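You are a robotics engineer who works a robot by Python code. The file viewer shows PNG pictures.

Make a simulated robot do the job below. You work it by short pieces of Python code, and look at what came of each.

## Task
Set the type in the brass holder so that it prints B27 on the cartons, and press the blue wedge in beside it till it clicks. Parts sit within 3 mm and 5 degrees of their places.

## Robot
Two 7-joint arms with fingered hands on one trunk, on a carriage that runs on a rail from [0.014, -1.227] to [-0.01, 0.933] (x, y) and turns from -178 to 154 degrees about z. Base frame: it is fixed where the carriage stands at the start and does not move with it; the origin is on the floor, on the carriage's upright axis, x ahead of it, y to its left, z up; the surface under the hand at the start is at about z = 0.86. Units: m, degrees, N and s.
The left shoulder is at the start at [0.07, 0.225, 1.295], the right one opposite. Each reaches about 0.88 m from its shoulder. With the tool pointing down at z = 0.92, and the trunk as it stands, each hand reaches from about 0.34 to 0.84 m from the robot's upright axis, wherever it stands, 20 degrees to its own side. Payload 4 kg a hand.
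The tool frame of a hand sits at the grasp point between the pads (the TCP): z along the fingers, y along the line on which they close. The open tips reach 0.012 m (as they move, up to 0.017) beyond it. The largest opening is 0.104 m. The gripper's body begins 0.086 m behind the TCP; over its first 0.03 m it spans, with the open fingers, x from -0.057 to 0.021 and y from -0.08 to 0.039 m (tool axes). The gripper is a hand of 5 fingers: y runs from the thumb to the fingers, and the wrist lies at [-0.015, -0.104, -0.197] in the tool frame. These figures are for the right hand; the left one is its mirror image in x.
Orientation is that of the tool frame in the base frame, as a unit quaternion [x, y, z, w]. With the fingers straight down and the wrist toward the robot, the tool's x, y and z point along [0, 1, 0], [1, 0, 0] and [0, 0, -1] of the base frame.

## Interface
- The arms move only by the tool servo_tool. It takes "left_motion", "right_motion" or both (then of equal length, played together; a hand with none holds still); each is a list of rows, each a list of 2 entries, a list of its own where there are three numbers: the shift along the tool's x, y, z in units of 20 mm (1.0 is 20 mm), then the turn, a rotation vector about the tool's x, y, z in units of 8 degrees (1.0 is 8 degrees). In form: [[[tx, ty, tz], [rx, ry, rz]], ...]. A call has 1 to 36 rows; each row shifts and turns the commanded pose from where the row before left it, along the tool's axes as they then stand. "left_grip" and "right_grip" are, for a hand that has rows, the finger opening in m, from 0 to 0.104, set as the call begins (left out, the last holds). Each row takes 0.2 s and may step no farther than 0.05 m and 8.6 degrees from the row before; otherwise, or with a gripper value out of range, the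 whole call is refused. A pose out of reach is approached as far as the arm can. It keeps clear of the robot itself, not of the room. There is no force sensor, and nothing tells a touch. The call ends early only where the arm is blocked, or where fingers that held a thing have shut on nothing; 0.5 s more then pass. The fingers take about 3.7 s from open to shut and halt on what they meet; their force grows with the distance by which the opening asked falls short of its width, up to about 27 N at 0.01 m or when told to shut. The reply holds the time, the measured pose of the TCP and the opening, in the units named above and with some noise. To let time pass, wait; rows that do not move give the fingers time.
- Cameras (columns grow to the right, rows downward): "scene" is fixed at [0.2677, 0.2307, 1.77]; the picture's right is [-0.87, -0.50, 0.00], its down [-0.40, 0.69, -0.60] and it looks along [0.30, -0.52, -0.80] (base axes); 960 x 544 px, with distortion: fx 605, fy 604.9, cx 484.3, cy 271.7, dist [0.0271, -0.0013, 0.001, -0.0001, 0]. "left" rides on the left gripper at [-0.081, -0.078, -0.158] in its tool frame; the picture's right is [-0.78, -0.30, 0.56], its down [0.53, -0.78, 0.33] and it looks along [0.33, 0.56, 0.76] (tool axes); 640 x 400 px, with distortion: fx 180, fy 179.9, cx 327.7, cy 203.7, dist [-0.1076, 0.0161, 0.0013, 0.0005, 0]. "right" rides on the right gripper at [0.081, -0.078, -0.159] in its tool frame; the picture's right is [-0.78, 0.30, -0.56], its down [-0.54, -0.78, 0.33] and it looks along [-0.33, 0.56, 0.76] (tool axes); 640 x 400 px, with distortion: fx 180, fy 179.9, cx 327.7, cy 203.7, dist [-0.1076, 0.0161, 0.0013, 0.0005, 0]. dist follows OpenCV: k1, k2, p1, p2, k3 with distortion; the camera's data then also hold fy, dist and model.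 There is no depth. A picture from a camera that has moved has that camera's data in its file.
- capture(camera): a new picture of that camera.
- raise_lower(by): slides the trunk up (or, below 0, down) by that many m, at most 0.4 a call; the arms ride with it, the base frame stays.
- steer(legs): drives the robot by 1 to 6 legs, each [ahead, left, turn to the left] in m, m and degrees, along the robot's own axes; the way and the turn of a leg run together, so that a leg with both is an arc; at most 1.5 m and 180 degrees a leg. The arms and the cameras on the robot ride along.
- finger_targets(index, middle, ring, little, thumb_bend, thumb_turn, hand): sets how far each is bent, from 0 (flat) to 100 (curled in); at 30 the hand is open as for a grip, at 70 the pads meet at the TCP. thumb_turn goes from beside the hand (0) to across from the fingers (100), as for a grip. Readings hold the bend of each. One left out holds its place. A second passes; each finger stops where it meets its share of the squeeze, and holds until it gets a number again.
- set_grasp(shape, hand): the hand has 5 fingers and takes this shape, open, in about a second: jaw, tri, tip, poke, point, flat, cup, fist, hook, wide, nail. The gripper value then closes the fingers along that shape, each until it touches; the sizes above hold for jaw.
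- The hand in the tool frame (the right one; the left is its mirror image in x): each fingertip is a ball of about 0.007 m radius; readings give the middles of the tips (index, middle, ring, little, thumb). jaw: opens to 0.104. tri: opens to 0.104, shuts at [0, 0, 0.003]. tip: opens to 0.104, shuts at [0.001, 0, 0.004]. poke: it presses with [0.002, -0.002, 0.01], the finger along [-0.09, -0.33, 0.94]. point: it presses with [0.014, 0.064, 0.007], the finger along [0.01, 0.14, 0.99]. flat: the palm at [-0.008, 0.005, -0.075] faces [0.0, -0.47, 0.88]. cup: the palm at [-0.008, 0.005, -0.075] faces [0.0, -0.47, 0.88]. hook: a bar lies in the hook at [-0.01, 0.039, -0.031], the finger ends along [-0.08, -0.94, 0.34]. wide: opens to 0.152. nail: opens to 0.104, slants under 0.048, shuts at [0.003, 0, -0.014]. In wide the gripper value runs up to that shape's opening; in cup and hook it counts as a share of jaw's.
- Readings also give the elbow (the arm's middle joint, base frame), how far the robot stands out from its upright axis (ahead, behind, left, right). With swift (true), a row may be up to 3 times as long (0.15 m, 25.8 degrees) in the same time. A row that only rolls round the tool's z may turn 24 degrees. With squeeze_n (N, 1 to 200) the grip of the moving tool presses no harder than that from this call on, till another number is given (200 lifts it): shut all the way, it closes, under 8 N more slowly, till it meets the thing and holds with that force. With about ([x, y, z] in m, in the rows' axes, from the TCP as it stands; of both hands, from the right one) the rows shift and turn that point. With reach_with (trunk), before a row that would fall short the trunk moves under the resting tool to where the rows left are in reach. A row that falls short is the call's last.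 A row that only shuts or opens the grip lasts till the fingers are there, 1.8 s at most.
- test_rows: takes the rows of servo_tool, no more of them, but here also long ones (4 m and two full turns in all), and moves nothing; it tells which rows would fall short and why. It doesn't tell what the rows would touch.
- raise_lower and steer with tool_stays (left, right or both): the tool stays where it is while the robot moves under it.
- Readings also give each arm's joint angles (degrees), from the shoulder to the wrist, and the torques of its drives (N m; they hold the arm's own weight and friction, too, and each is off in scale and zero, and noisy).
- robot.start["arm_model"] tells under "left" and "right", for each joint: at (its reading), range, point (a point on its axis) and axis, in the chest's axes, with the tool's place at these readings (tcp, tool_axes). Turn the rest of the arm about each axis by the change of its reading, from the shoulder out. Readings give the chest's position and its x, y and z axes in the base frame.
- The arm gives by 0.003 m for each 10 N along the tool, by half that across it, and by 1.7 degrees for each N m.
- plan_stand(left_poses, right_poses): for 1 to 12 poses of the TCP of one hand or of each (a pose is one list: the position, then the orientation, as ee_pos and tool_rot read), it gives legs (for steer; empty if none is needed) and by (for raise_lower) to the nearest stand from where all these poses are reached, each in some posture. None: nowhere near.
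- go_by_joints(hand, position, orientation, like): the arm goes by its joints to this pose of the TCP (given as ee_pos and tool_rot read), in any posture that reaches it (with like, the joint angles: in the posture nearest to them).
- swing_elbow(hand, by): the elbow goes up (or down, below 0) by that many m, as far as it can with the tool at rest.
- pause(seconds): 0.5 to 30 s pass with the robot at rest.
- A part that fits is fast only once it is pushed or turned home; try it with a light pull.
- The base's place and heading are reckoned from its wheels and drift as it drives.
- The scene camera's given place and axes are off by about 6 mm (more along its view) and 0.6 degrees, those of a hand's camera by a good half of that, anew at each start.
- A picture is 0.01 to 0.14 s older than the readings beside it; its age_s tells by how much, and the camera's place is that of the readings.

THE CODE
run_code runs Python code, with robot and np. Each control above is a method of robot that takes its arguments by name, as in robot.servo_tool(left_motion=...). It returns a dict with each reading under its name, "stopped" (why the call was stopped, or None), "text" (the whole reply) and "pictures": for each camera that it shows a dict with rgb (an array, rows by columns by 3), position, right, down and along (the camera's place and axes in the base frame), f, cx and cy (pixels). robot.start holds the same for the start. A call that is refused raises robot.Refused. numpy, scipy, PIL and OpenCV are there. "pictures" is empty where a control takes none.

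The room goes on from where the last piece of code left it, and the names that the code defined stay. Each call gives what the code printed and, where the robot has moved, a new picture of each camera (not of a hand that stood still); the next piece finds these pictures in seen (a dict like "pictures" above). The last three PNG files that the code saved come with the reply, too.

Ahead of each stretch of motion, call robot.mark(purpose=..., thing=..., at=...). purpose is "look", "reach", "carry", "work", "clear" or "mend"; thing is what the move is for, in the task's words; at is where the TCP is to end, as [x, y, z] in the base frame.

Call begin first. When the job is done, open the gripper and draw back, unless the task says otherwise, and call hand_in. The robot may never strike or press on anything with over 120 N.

Request:
begin()

```text
The code runs in /workdir/runs/start0.
time_s: 0.0
left_ee_pos: [0.6258, 0.0014, 1.0774]
left_tool_rot: [0.707, 0.707, 0.0, 0.0]
left_opening: 0.1037
left_shape: jaw
left_bend: [30.0, 30.0, 30.0, 30.0, 30.0, 97.0]
left_fingertips: [[-0.0055, 0.0575, 0.0029], [0.0103, 0.0592, 0.0039], [0.0279, 0.0601, 0.0005], [0.0427, 0.0572, -0.019], [-0.0007, -0.06, 0.0007]]
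left_joint angles: [53.4, 3.0, -42.3, 89.4, 13.3, -99.6, 42.9]
left_joint torques: [16.4, -3.08, 4.03, 5.02, -0.67, 0.43, -0.12]
left_elbow: [0.3533, 0.2279, 1.102]
right_ee_pos: [0.3891, -0.4259, 1.1835]
right_tool_rot: [0.707, 0.707, 0.0, 0.0]
right_opening: 0.1037
right_shape: jaw
right_bend: [30.0, 30.0, 30.0, 30.0, 30.0, 97.0]
right_fingertips: [[0.0068, 0.0584, 0.0032], [-0.0105, 0.0586, 0.0037], [-0.0279, 0.059, -0.0004], [-0.0431, 0.0575, -0.0195], [0.001, -0.0588, 0.0018]]
right_joint angles: [34.8, 124.1, -36.0, 129.7, 98.9, -40.8, 24.8]
right_joint torques: [2.34, 8.08, 7.16, -3.9, -0.24, 0.54, 0.13]
right_elbow: [-0.0204, -0.5122, 1.4521]
trunk travel left (down, up): [-0.79, 0.15]
robot x, y, heading: [0.0006, -0.0024, -0.1]
stands out: [0.701, 0.228, 1.154, 1.448]
chest position: [-0.0002, -0.0003, 1.2957]
chest axes: [[1.0, 0.0, 0.0], [0.0, 1.0, 0.0], [0.0, 0.0, 1.0]]
at 0 s; pictures: scene, right, left
```

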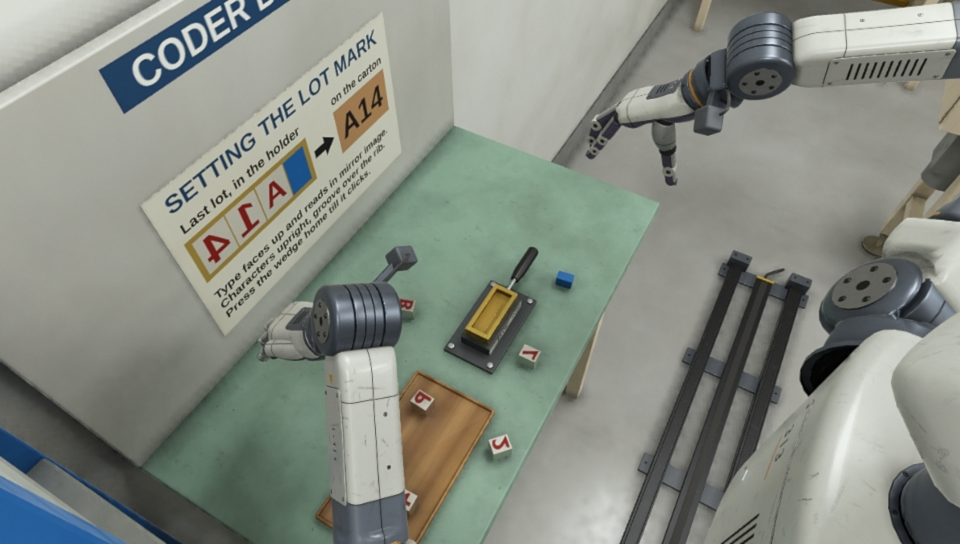

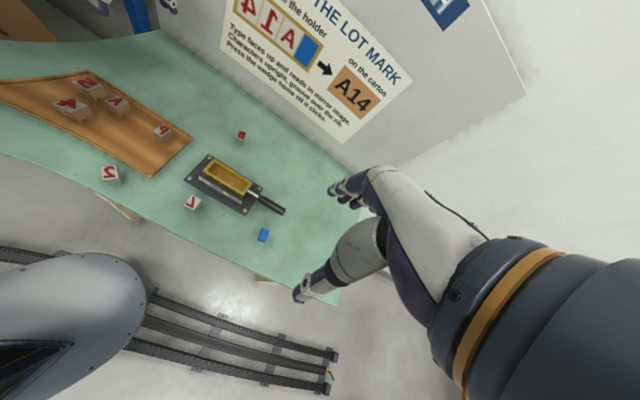

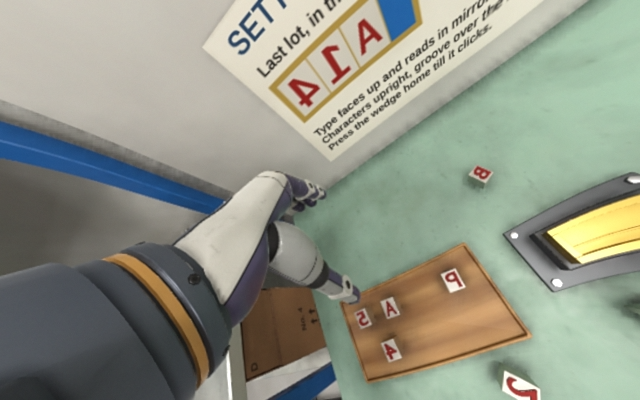

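```python
import cv2, json
from PIL import Image
print(robot.start.keys())
P=robot.start['pictures']
for k,v in P.items():
    print(k,{a:(b if a!='rgb' else b.shape) for a,b in v.items()})
print(robot.start['arm_model'])
def crop(img,x0,y0,x1,y1,s,name):
    c=cv2.resize(img[y0:y1,x0:x1],None,fx=s,fy=s,interpolation=cv2.INTER_CUBIC)
    Image.fromarray(c).save(name)
crop(P['scene']['rgb'],380,230,600,390,6,'a.png')
crop(P['scene']['rgb'],130,0,420,340,4,'b.png')
crop(P['left']['rgb'],420,140,640,400,5,'c.png')
```

```text
dict_keys(['stopped', 'text', 'time_s', 'left_ee_pos', 'left_tool_rot', 'left_opening', 'left_shape', 'left_bend', 'left_fingertips', 'left_joint angles', 'left_joint torques', 'left_elbow', 'right_ee_pos', 'right_tool_rot', 'right_opening', 'right_shape', 'right_bend', 'right_fingertips', 'right_joint angles', 'right_joint torques', 'right_elbow', 'trunk travel left (down, up)', 'robot x, y, heading', 'stands out', 'chest position', 'chest axes', 'pictures', 'arm_model'])
scene {'position': array([0.2677, 0.2307, 1.77  ]), 'right': array([-0.8669, -0.4986,  0.    ]), 'down': array([-0.3973,  0.6908, -0.6041]), 'along': array([ 0.3012, -0.5236, -0.7969]), 'f': 605.0, 'cx': 484.3, 'cy': 271.7, 'fy': 604.9, 'dist': array([ 0.0271, -0.0013,  0.001 , -0.0001,  0.    ]), 'model': 'radial', 'age_s': 0.034, 'rgb': (544, 960, 3)}
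right {'position': array([ 0.3109, -0.3451,  1.3427]), 'right': array([ 0.2955, -0.776 ,  0.5571]), 'down': array([-0.7769, -0.5346, -0.3326]), 'along': array([ 0.556 , -0.3346, -0.7609]), 'f': 180.0, 'cx': 327.7, 'cy': 203.7, 'fy': 179.9, 'dist': array([-0.1076,  0.0161,  0.0013,  0.0005,  0.    ]), 'model': 'radial', 'age_s': 0.035, 'rgb': (400, 640, 3)}
left {'position': array([ 0.5478, -0.0814,  1.2345]), 'right': array([-0.2958, -0.7767, -0.556 ]), 'down': array([-0.7773,  0.5341, -0.3325]), 'along': array([ 0.5552,  0.3339, -0.7617]), 'f': 180.0, 'cx': 327.7, 'cy': 203.7, 'fy': 179.9, 'dist': array([-0.1076,  0.0161,  0.0013,  0.0005,  0.    ]), 'model': 'radial', 'age_s': 0.047, 'rgb': (400, 640, 3)}
{'left': {'at': [53.44, 2.99, -42.27, 89.45, 13.35, -99.65, 42.93], 'range': [[-66.0, 170.0], [-23.0, 147.0], [-147.0, 147.0], [2.0, 144.0], [-164.0, 164.0], [-115.0, 115.0], [-172.0, 172.0]], 'point': [[0.07, 0.155, 0.0], [0.07, 0.225, 0.0], [0.1518, 0.2303, -0.0607], [0.3521, 0.2293, -0.1908], [0.4168, 0.1617, -0.1447], [0.5206, 0.0157, -0.0211], [0.5536, 0.0157, -0.0651]], 'axis': [[0.0, -1.0, 0.0], [0.5957, 0.0, 0.8032], [-0.8021, -0.0521, 0.5949], [-0.3697, -0.7389, -0.5633], [-0.4766, 0.6712, -0.5677], [-0.5438, -0.7325, -0.4095], [-0.6011, -0.0005, 0.7992]], 'slides': [False, False, False, False, False, False, False], 'tcp': [0.6248, 0.0008, -0.2185], 'tool_axes': [[-0.0006, 1.0, 0.0002], [1.0, 0.0006, -0.001], [-0.001, 0.0002, -1.0]]}, 'right': {'at': [34.75, 124.12, -36.04, 129.68, 98.86, -40.8, 24.81], 'range': [[-66.0, 170.0], [-23.0, 147.0], [-147.0, 147.0], [2.0, 144.0], [-164.0, 164.0], [-115.0, 115.0], [-172.0, 172.0]], 'point': [[0.07, -0.155, 0.0], [0.07, -0.225, 0.0], [0.0374, -0.3094, 0.047], [-0.0199, -0.5131, 0.1579], [0.0823, -0.5019, 0.1404], [0.2845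, -0.4422, 0.0866], [0.3176, -0.4422, 0.0427]], 'axis': [[0.0, -1.0, 0.0], [-0.8216, 0.0, -0.5701], [-0.3198, -0.8279, 0.4609], [0.1018, 0.4536, 0.8854], [0.9292, 0.2746, -0.2475], [0.3354, -0.9076, 0.2525], [0.602, 0.0003, -0.7985]], 'slides': [False, False, False, False, False, False, False], 'tcp': [0.389, -0.4271, -0.1106], 'tool_axes': [[-0.0003, 1.0, 0.0001], [1.0, 0.0003, 0.0002], [0.0002, 0.0001, -1.0]]}}
at 0 s; pictures: a.png, b.png, c.png
```

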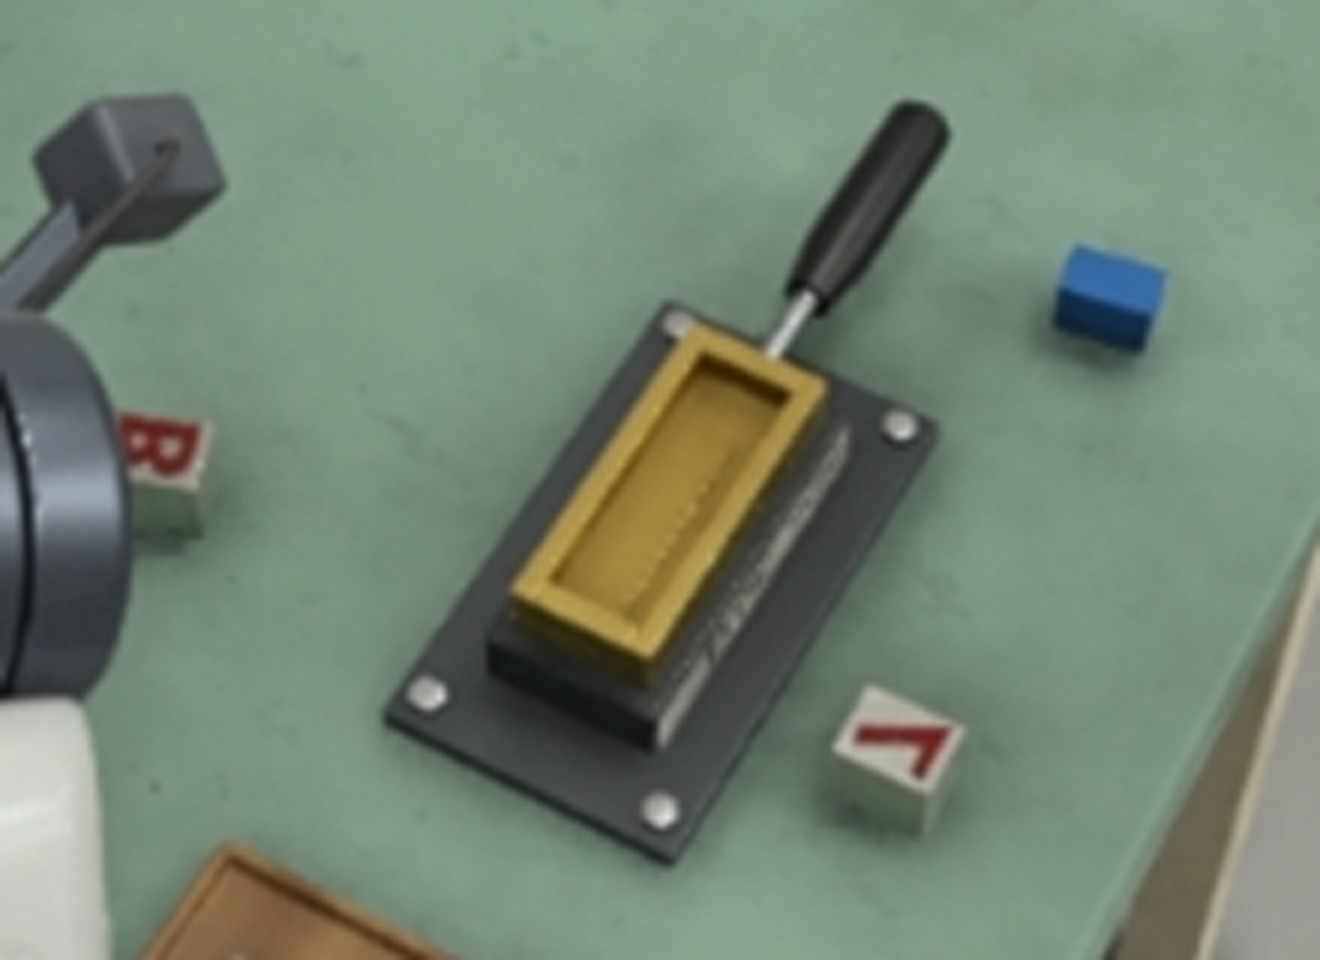

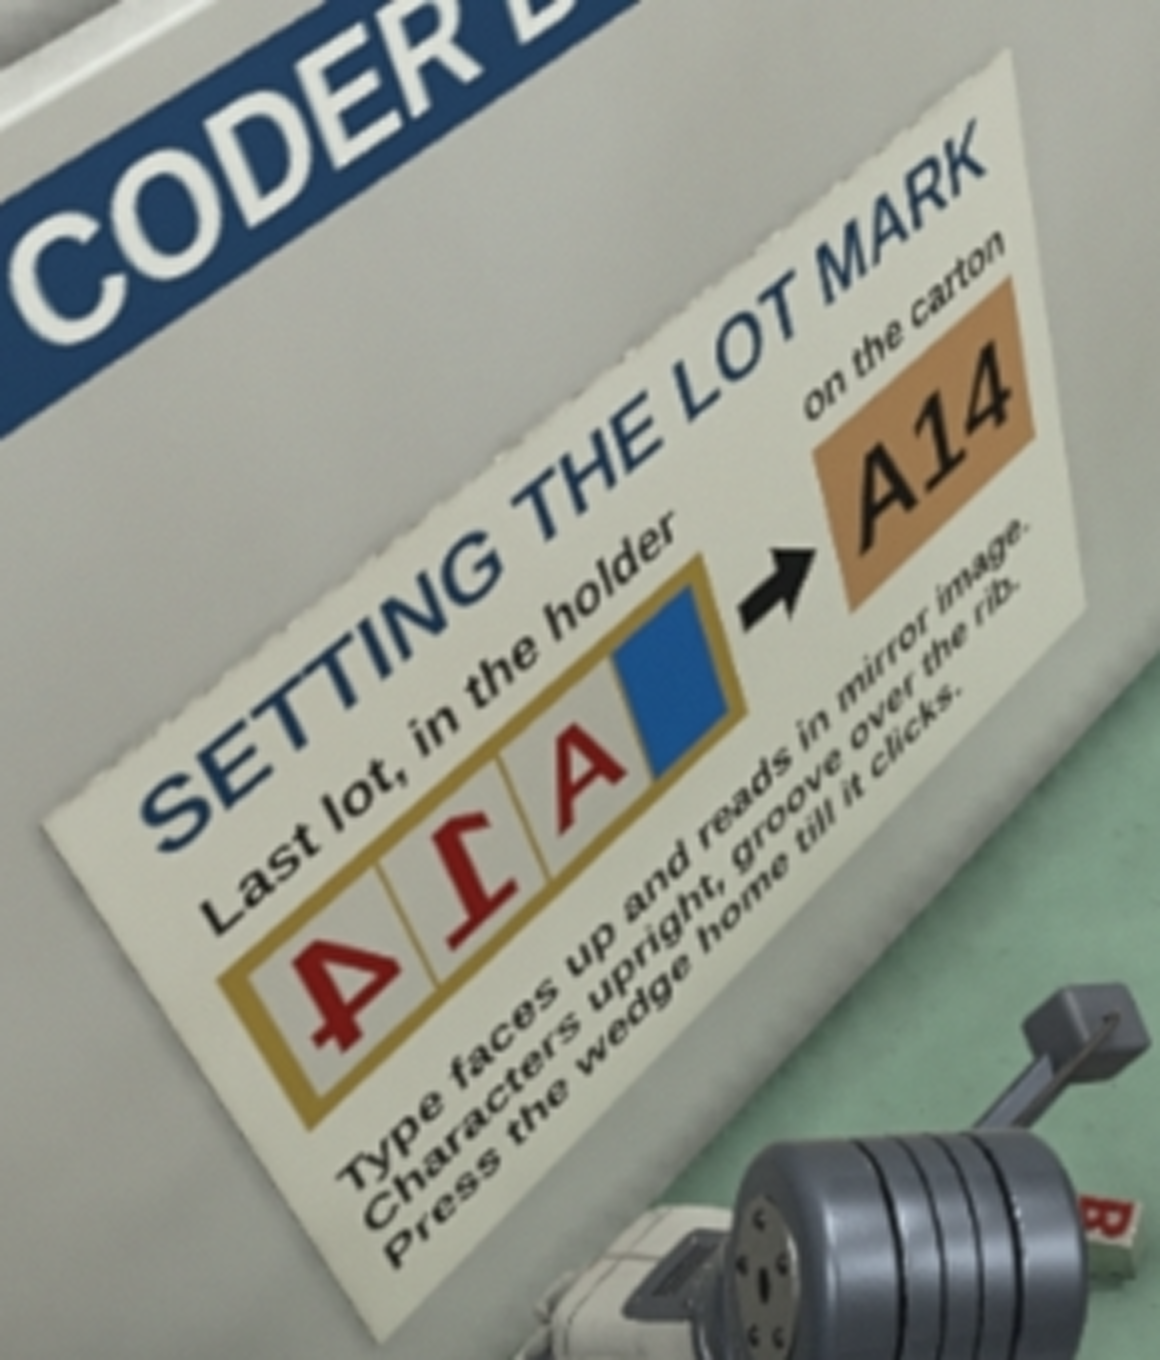

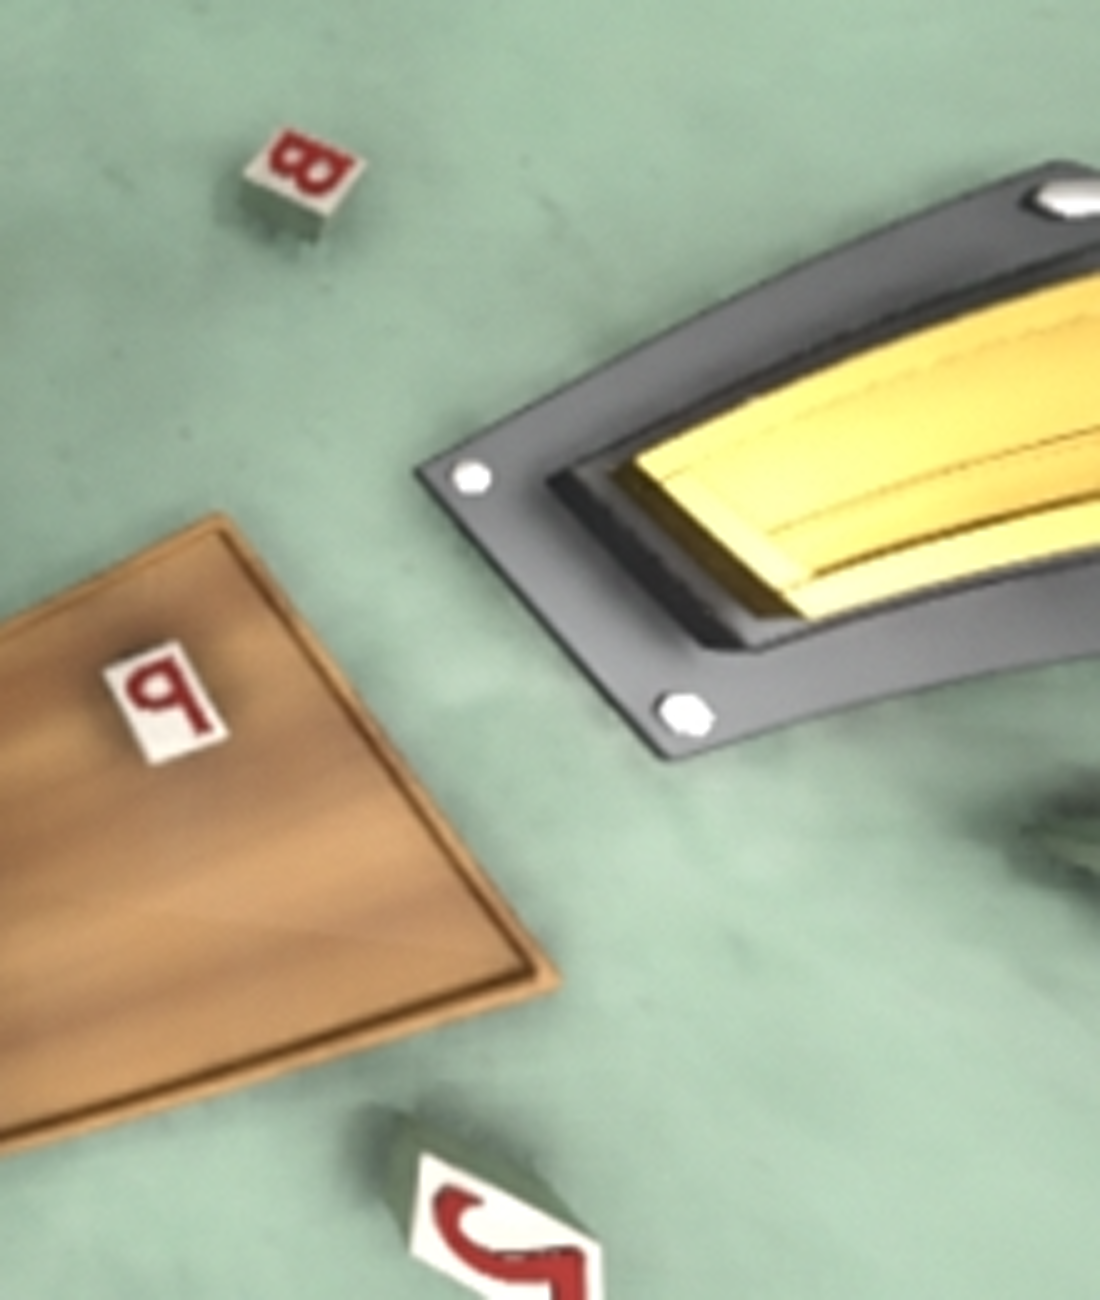

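```python
from scipy.spatial.transform import Rotation as Rot
from scipy.optimize import least_squares
def camR(c): return np.array([c['right'],c['down'],c['along']])
def K(c): return np.array([[c['f'],0,c['cx']],[0,c['fy'],c['cy']],[0,0,1.]])
def proj(c,X):
    X=np.asarray(X,float); sh=X.shape[:-1]
    p=(X.reshape(-1,3)-c['position'])@camR(c).T
    x=p[:,0]/p[:,2];y=p[:,1]/p[:,2];r2=x*x+y*y
    k1,k2,p1,p2,k3=c['dist']
    d=1+k1*r2+k2*r2*r2+k3*r2**3
    xd=x*d+2*p1*x*y+p2*(r2+2*x*x); yd=y*d+p1*(r2+2*y*y)+2*p2*x*y
    return np.stack([c['f']*xd+c['cx'],c['fy']*yd+c['cy']],-1).reshape(*sh,2)
def ray(c,uv):
    uv=np.asarray(uv,float).reshape(-1,1,2)
    n=cv2.undistortPointsIter(uv,K(c),np.array(c['dist']),None,None,(cv2.TERM_CRITERIA_COUNT|cv2.TERM_CRITERIA_EPS,200,1e-10)).reshape(-1,2)
    d=np.c_[n,np.ones(len(n))]@camR(c)
    return d/np.linalg.norm(d,axis=1,keepdims=True)
def back(c,uv,z):
    d=ray(c,uv); t=(z-c['position'][2])/d[:,2]
    return c['position']+d*t[:,None]
def tri(obs):
    A=np.zeros((3,3));b=np.zeros(3)
    for c,uv in obs:
        d=ray(c,uv)[0];M=np.eye(3)-np.outer(d,d);A+=M;b+=M@c['position']
    X=np.linalg.solve(A,b)
    return X,[np.round(proj(c,X)-uv,1) for c,uv in obs]
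def grab(cam,n=6):
    ims=[]
    for i in range(n):
        c=robot.capture(camera=cam)['pictures'][cam]; ims.append(c)
    o=dict(ims[-1]); o['rgb']=np.mean([i['rgb'] for i in ims],0).round().astype(np.uint8)
    for k in ['position','right','down','along']: o[k]=np.mean([i[k] for i in ims],0)
    return o
def top(c,z,x0,x1,y0,y1,res=0.00025,grid=0.01):
    # picture: up=+x, right=-y
    xs=np.arange(x1,x0,-res);ys=np.arange(y1,y0,-res)
    X,Y=np.meshgrid(xs,ys,indexing='ij')
    uv=proj(c,np.stack([X,Y,np.full_like(X,z)],-1)).astype(np.float32)
    im=cv2.remap(c['rgb'],uv[...,0],uv[...,1],cv2.INTER_CUBIC)
    if grid:
        for x in np.arange(np.ceil(x0/grid),x1/grid)*grid:
            r=int(round((x1-x)/res)); cv2.line(im,(0,r),(12,r),(255,255,255),1); cv2.putText(im,'%.3f'%x,(14,r+4),0,0.4,(255,255,0),1)
        for y in np.arange(np.ceil(y0/grid),y1/grid)*grid:
            r=int(round((y1-y)/res)); cv2.line(im,(r,0),(r,12),(255,255,255),1); cv2.putText(im,'%.0f'%(y*1000),(r-14,24),0,0.4,(255,255,0),1)
        for x in np.arange(np.ceil(x0/grid),x1/grid)*grid:
            for y in np.arange(np.ceil(y0/grid),y1/grid)*grid:
                cv2.circle(im,(int(round((y1-y)/res)),int(round((x1-x)/res))),1,(0,255,255),-1)
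    return im
def save(im,n): Image.fromarray(im).save(n)
S0={k:grab(k) for k in ['scene','left','right']}
for k,n in zip(S0,'abc'):
    save(top(S0[k],0.88,0.33,0.75,-0.36,0.15,res=0.0004,grid=0.02),n+'.png')
```

```text
at 0 s; pictures: a.png, b.png, c.png
```

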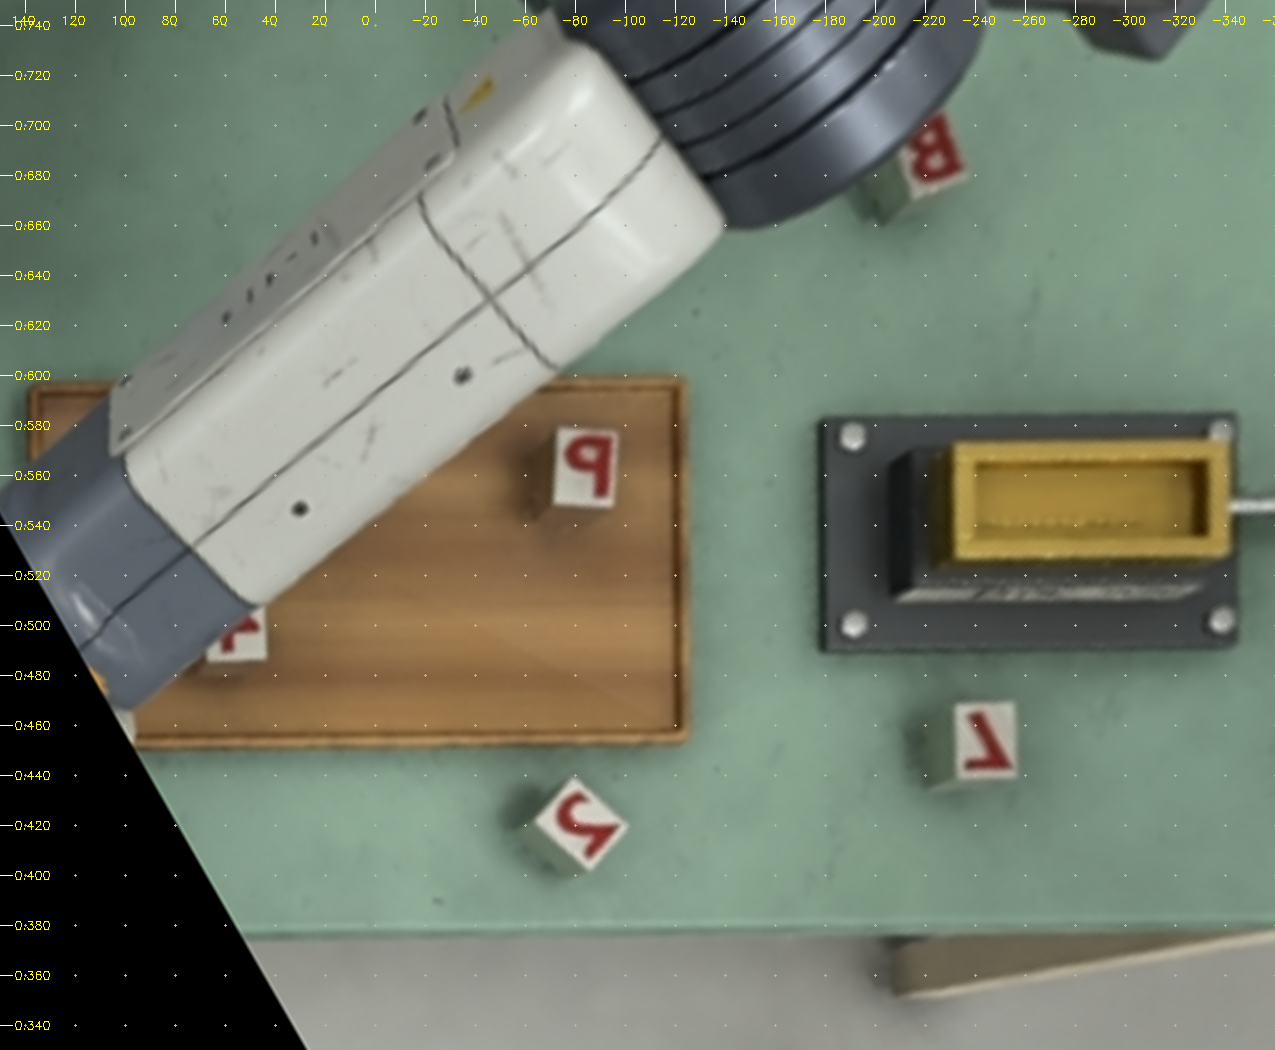

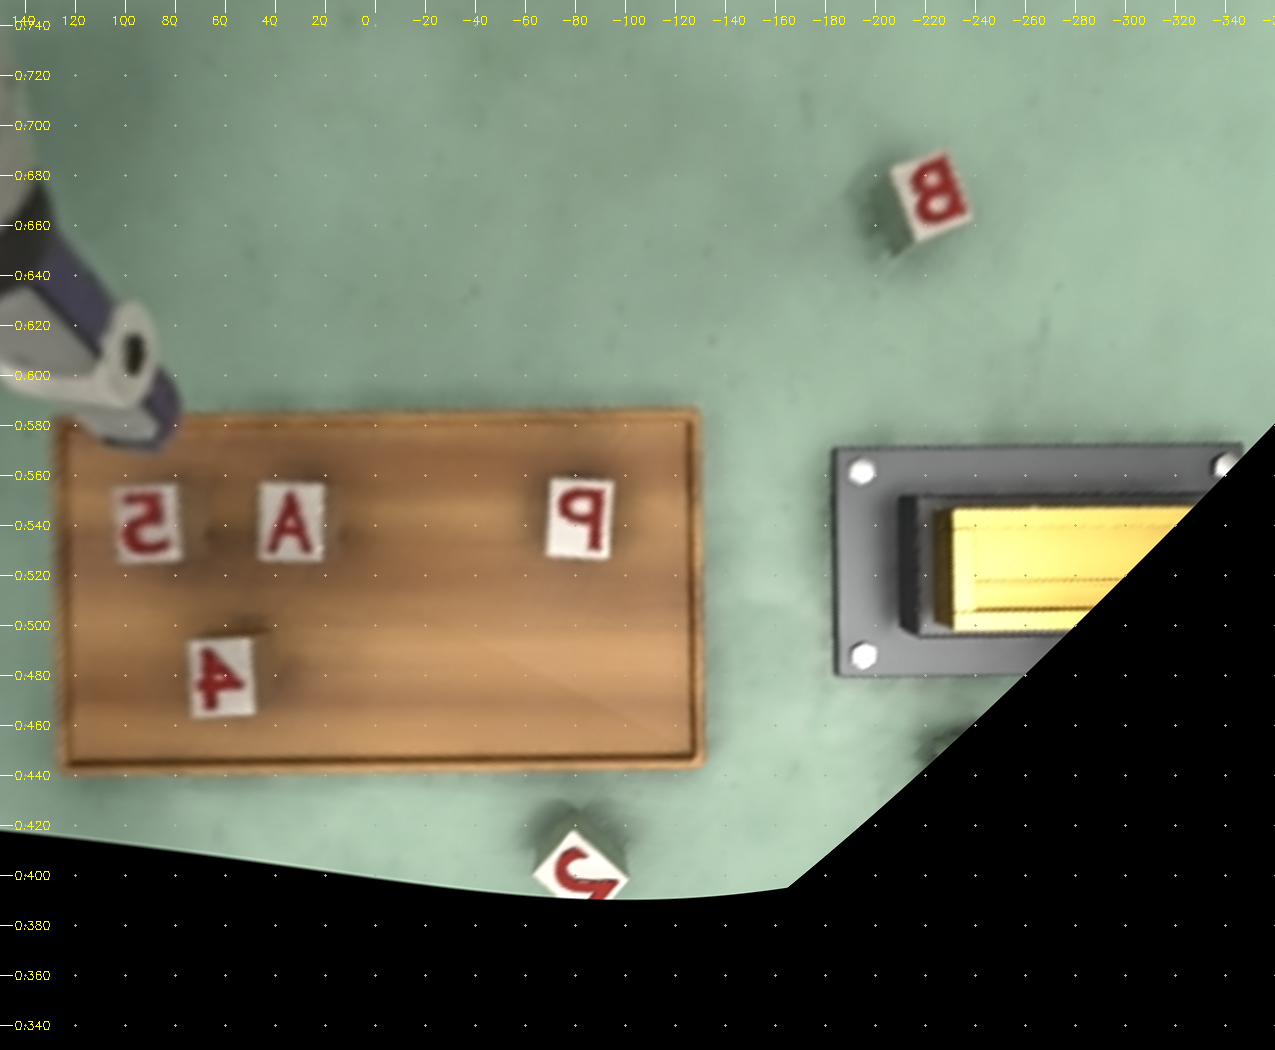

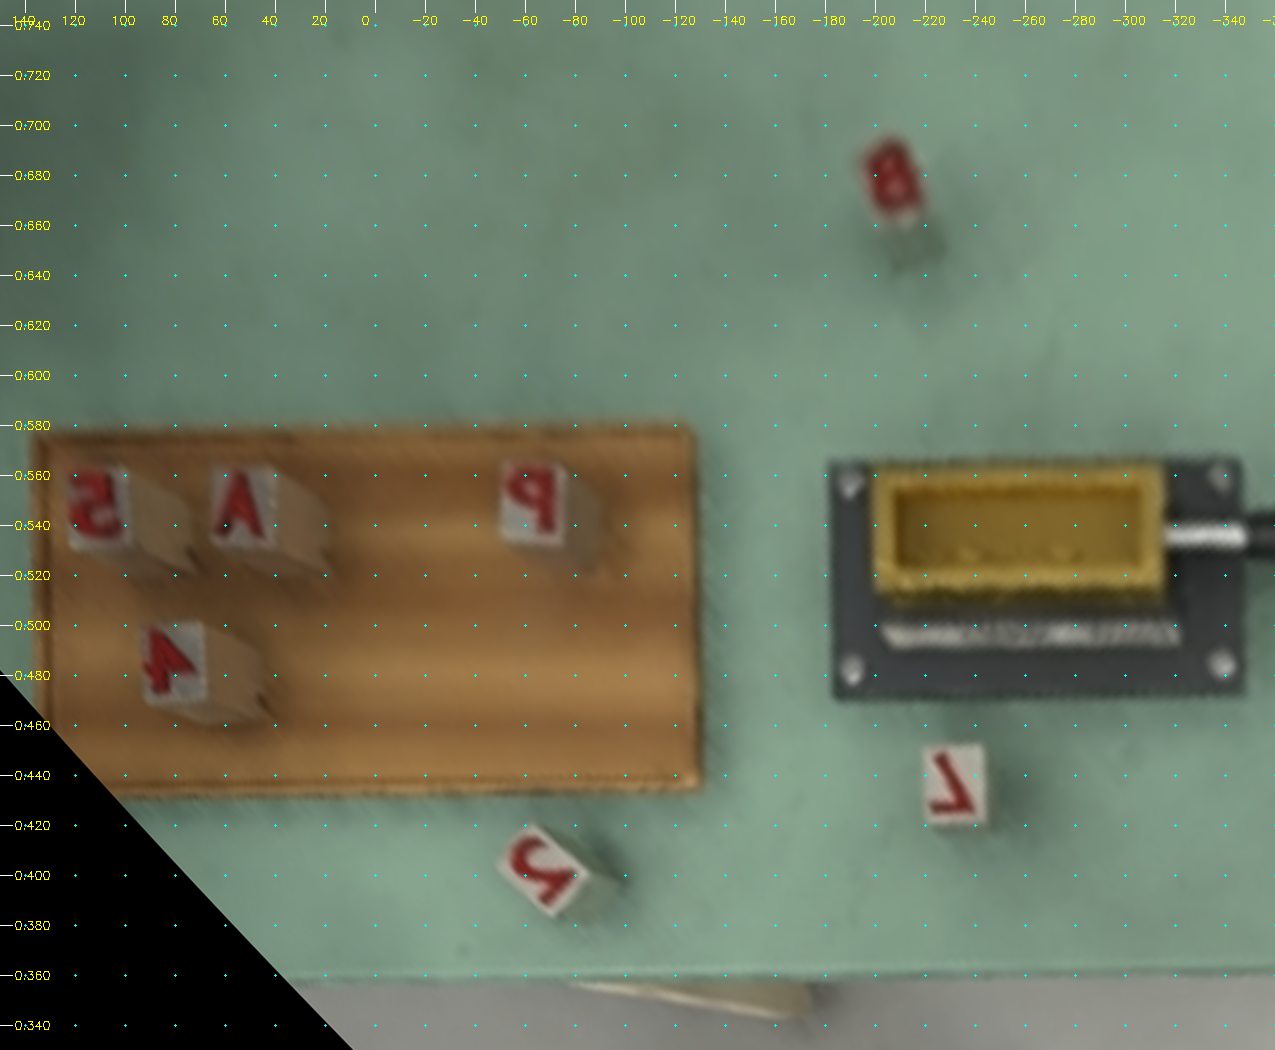

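```python
def zoom(c,x0,y0,x1,y1,s,pts=None,lines=None,gamma=1.0,step=10):
    img=c['rgb']
    M=np.array([[s,0,-x0*s],[0,s,-y0*s]],float)
    im=cv2.warpAffine(img,M,(int((x1-x0)*s),int((y1-y0)*s)),flags=cv2.INTER_CUBIC)
    if gamma!=1: im=(255*(im/255.)**gamma).astype(np.uint8)
    for x in range(int(np.ceil(x0/step))*step,int(x1),step):
        cv2.line(im,(int((x-x0)*s),0),(int((x-x0)*s),8),(255,255,0),1);cv2.putText(im,str(x),(int((x-x0)*s)-12,20),0,0.4,(255,255,0),1)
    for y in range(int(np.ceil(y0/step))*step,int(y1),step):
        cv2.line(im,(0,int((y-y0)*s)),(8,int((y-y0)*s)),(255,255,0),1);cv2.putText(im,str(y),(10,int((y-y0)*s)+4),0,0.4,(255,255,0),1)
    if pts is not None:
        for p in pts:
            q=((np.array(p)-[x0,y0])*s*16).round().astype(int); cv2.circle(im,tuple(q),32,(255,0,255),-1,cv2.LINE_AA,4)
    if lines is not None:
        for a,b in lines:
            uv=proj(c,np.linspace(a,b,12)); q=((uv-[x0,y0])*s*16).round().astype(np.int32)
            cv2.polylines(im,[q],False,(0,255,255),1,cv2.LINE_AA,4)
    return im
save(zoom(S0['scene'],435,260,585,385,9,gamma=0.8),'a.png')
save(zoom(S0['right'],170,120,290,250,10,gamma=0.7),'b.png')
save(zoom(S0['scene'],400,365,530,470,10,gamma=0.8),'c.png')
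```

```text
at 0 s; pictures: a.png, b.png, c.png
```

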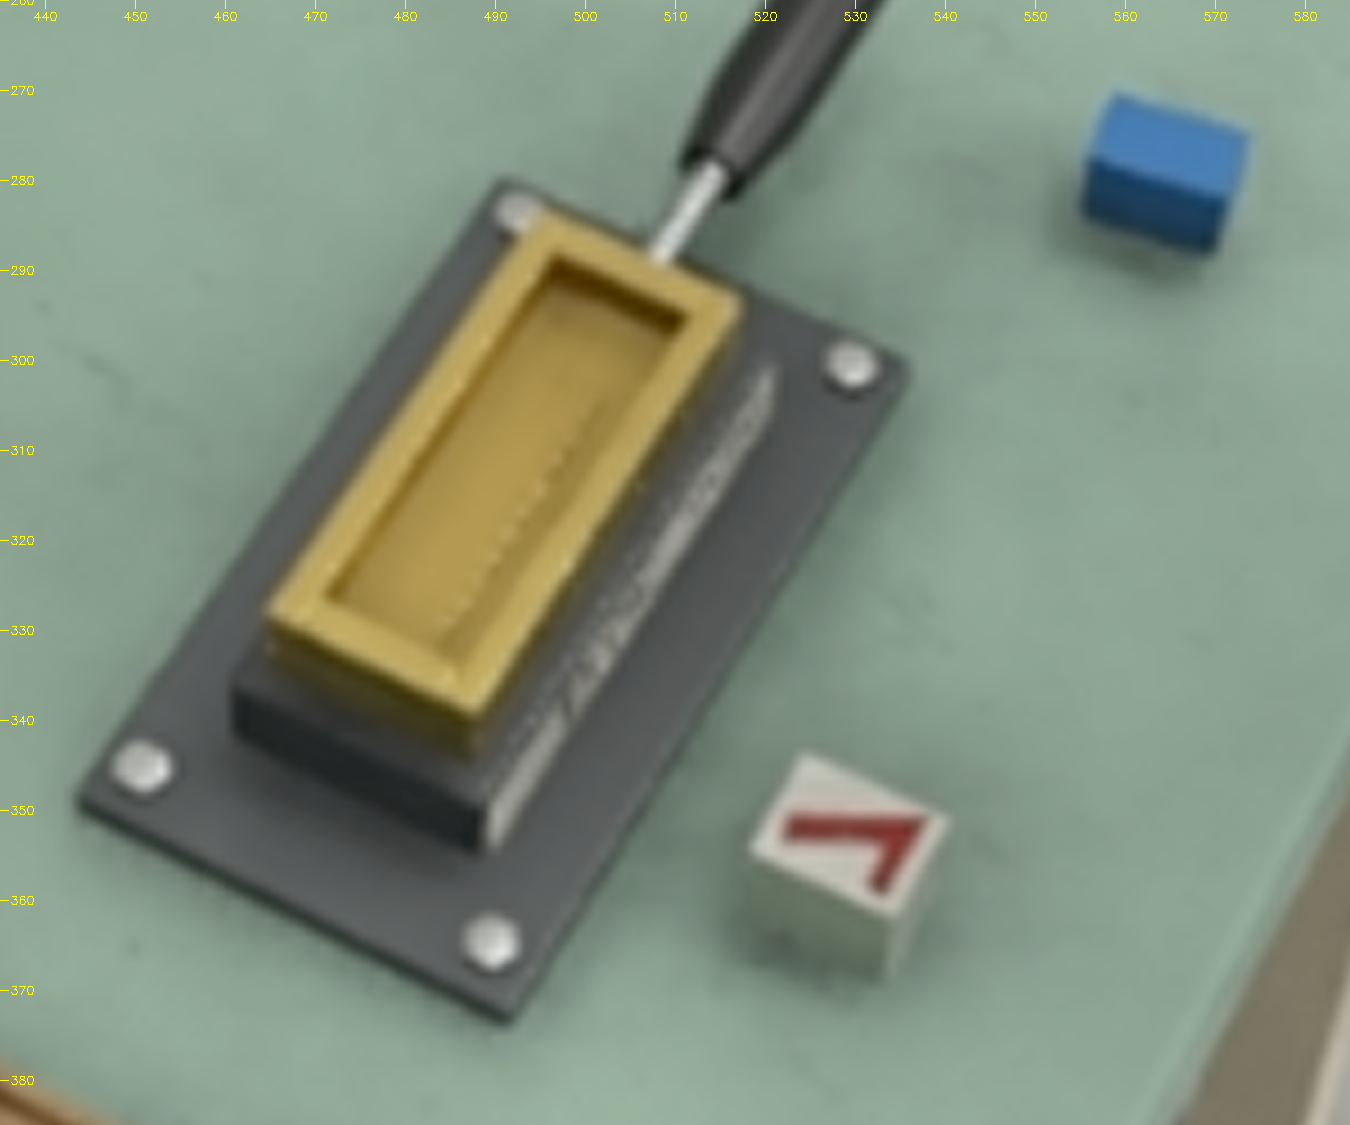

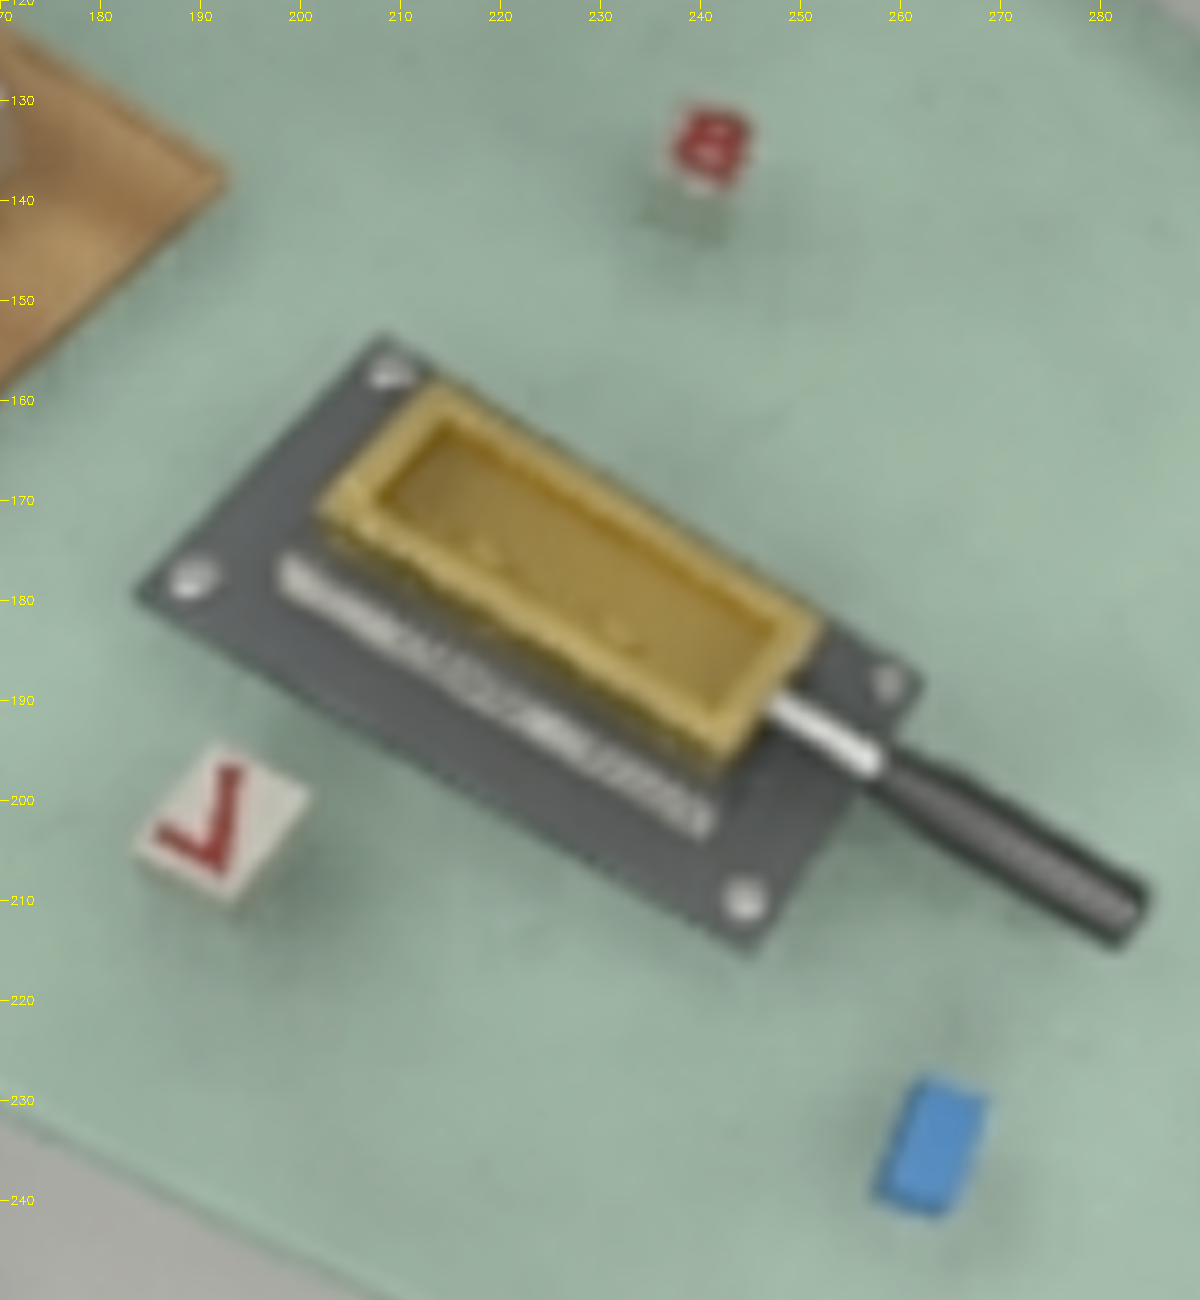

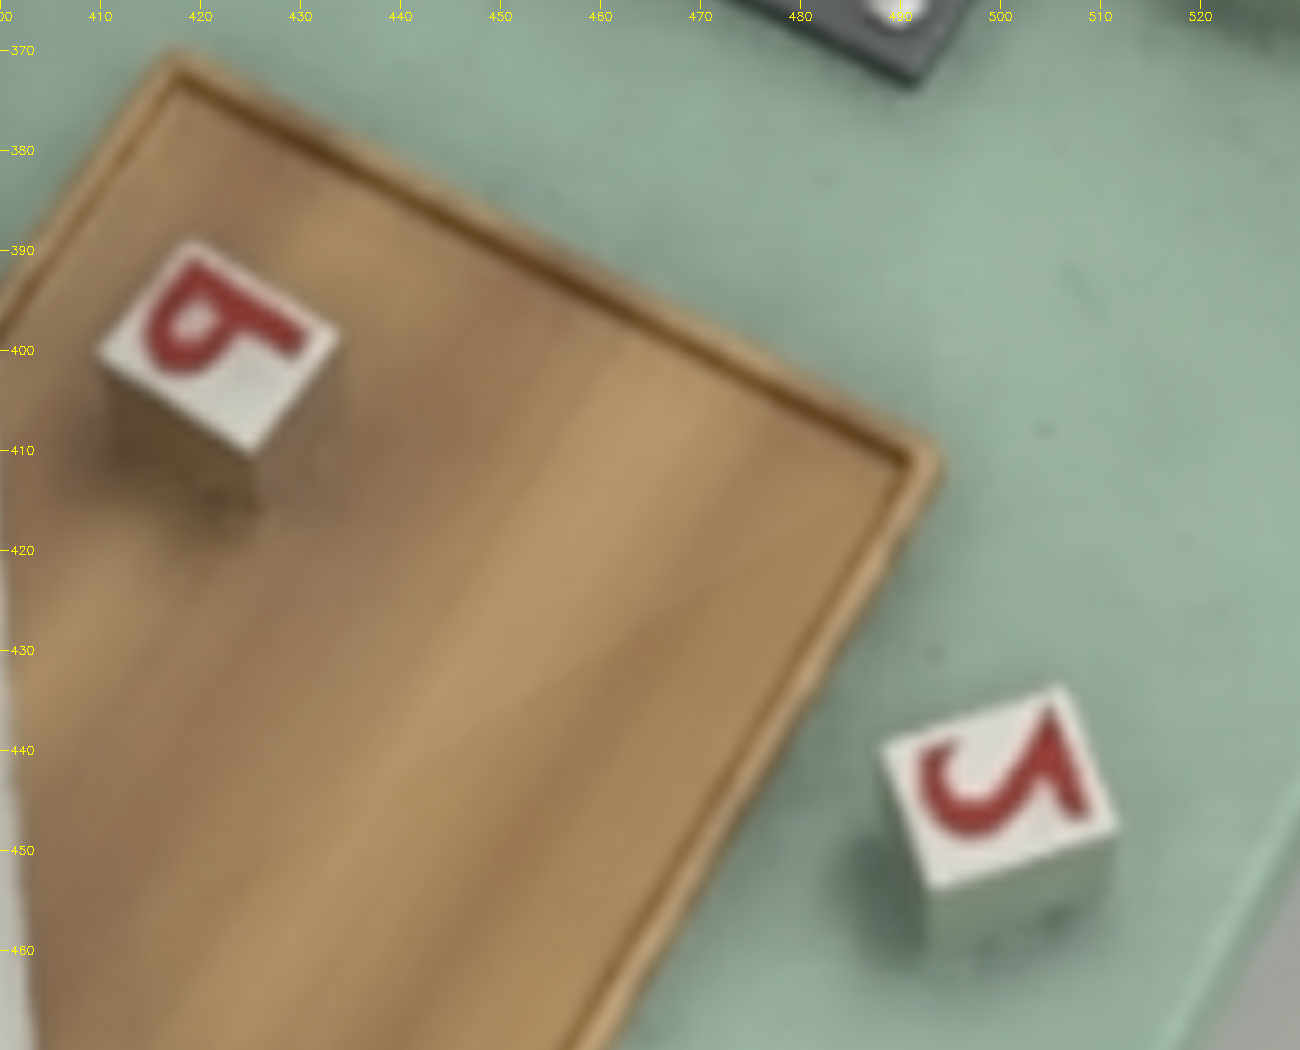

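```python
save(zoom(S0['left'],435,155,640,400,5.5),'a.png')
save(zoom(S0['right'],50,65,200,190,9,gamma=0.7),'b.png')
r0=robot.capture(camera='right')
print({k:v for k,v in r0.items() if k not in('pictures','text')})
st=robot.start
def TR(r,h='right'): return np.array(r[h+'_ee_pos']),Rot.from_quat(r[h+'_tool_rot']).as_matrix()
p,R=TR(st)
tips=p+np.array(st['right_fingertips'])@R.T
save(zoom(S0['right'],280,160,400,320,7,pts=proj(S0['right'],tips),gamma=0.7),'c.png')
```

```text
{'stopped': None, 'taken': ''}
at 0 s; pictures: a.png, b.png, c.png
```

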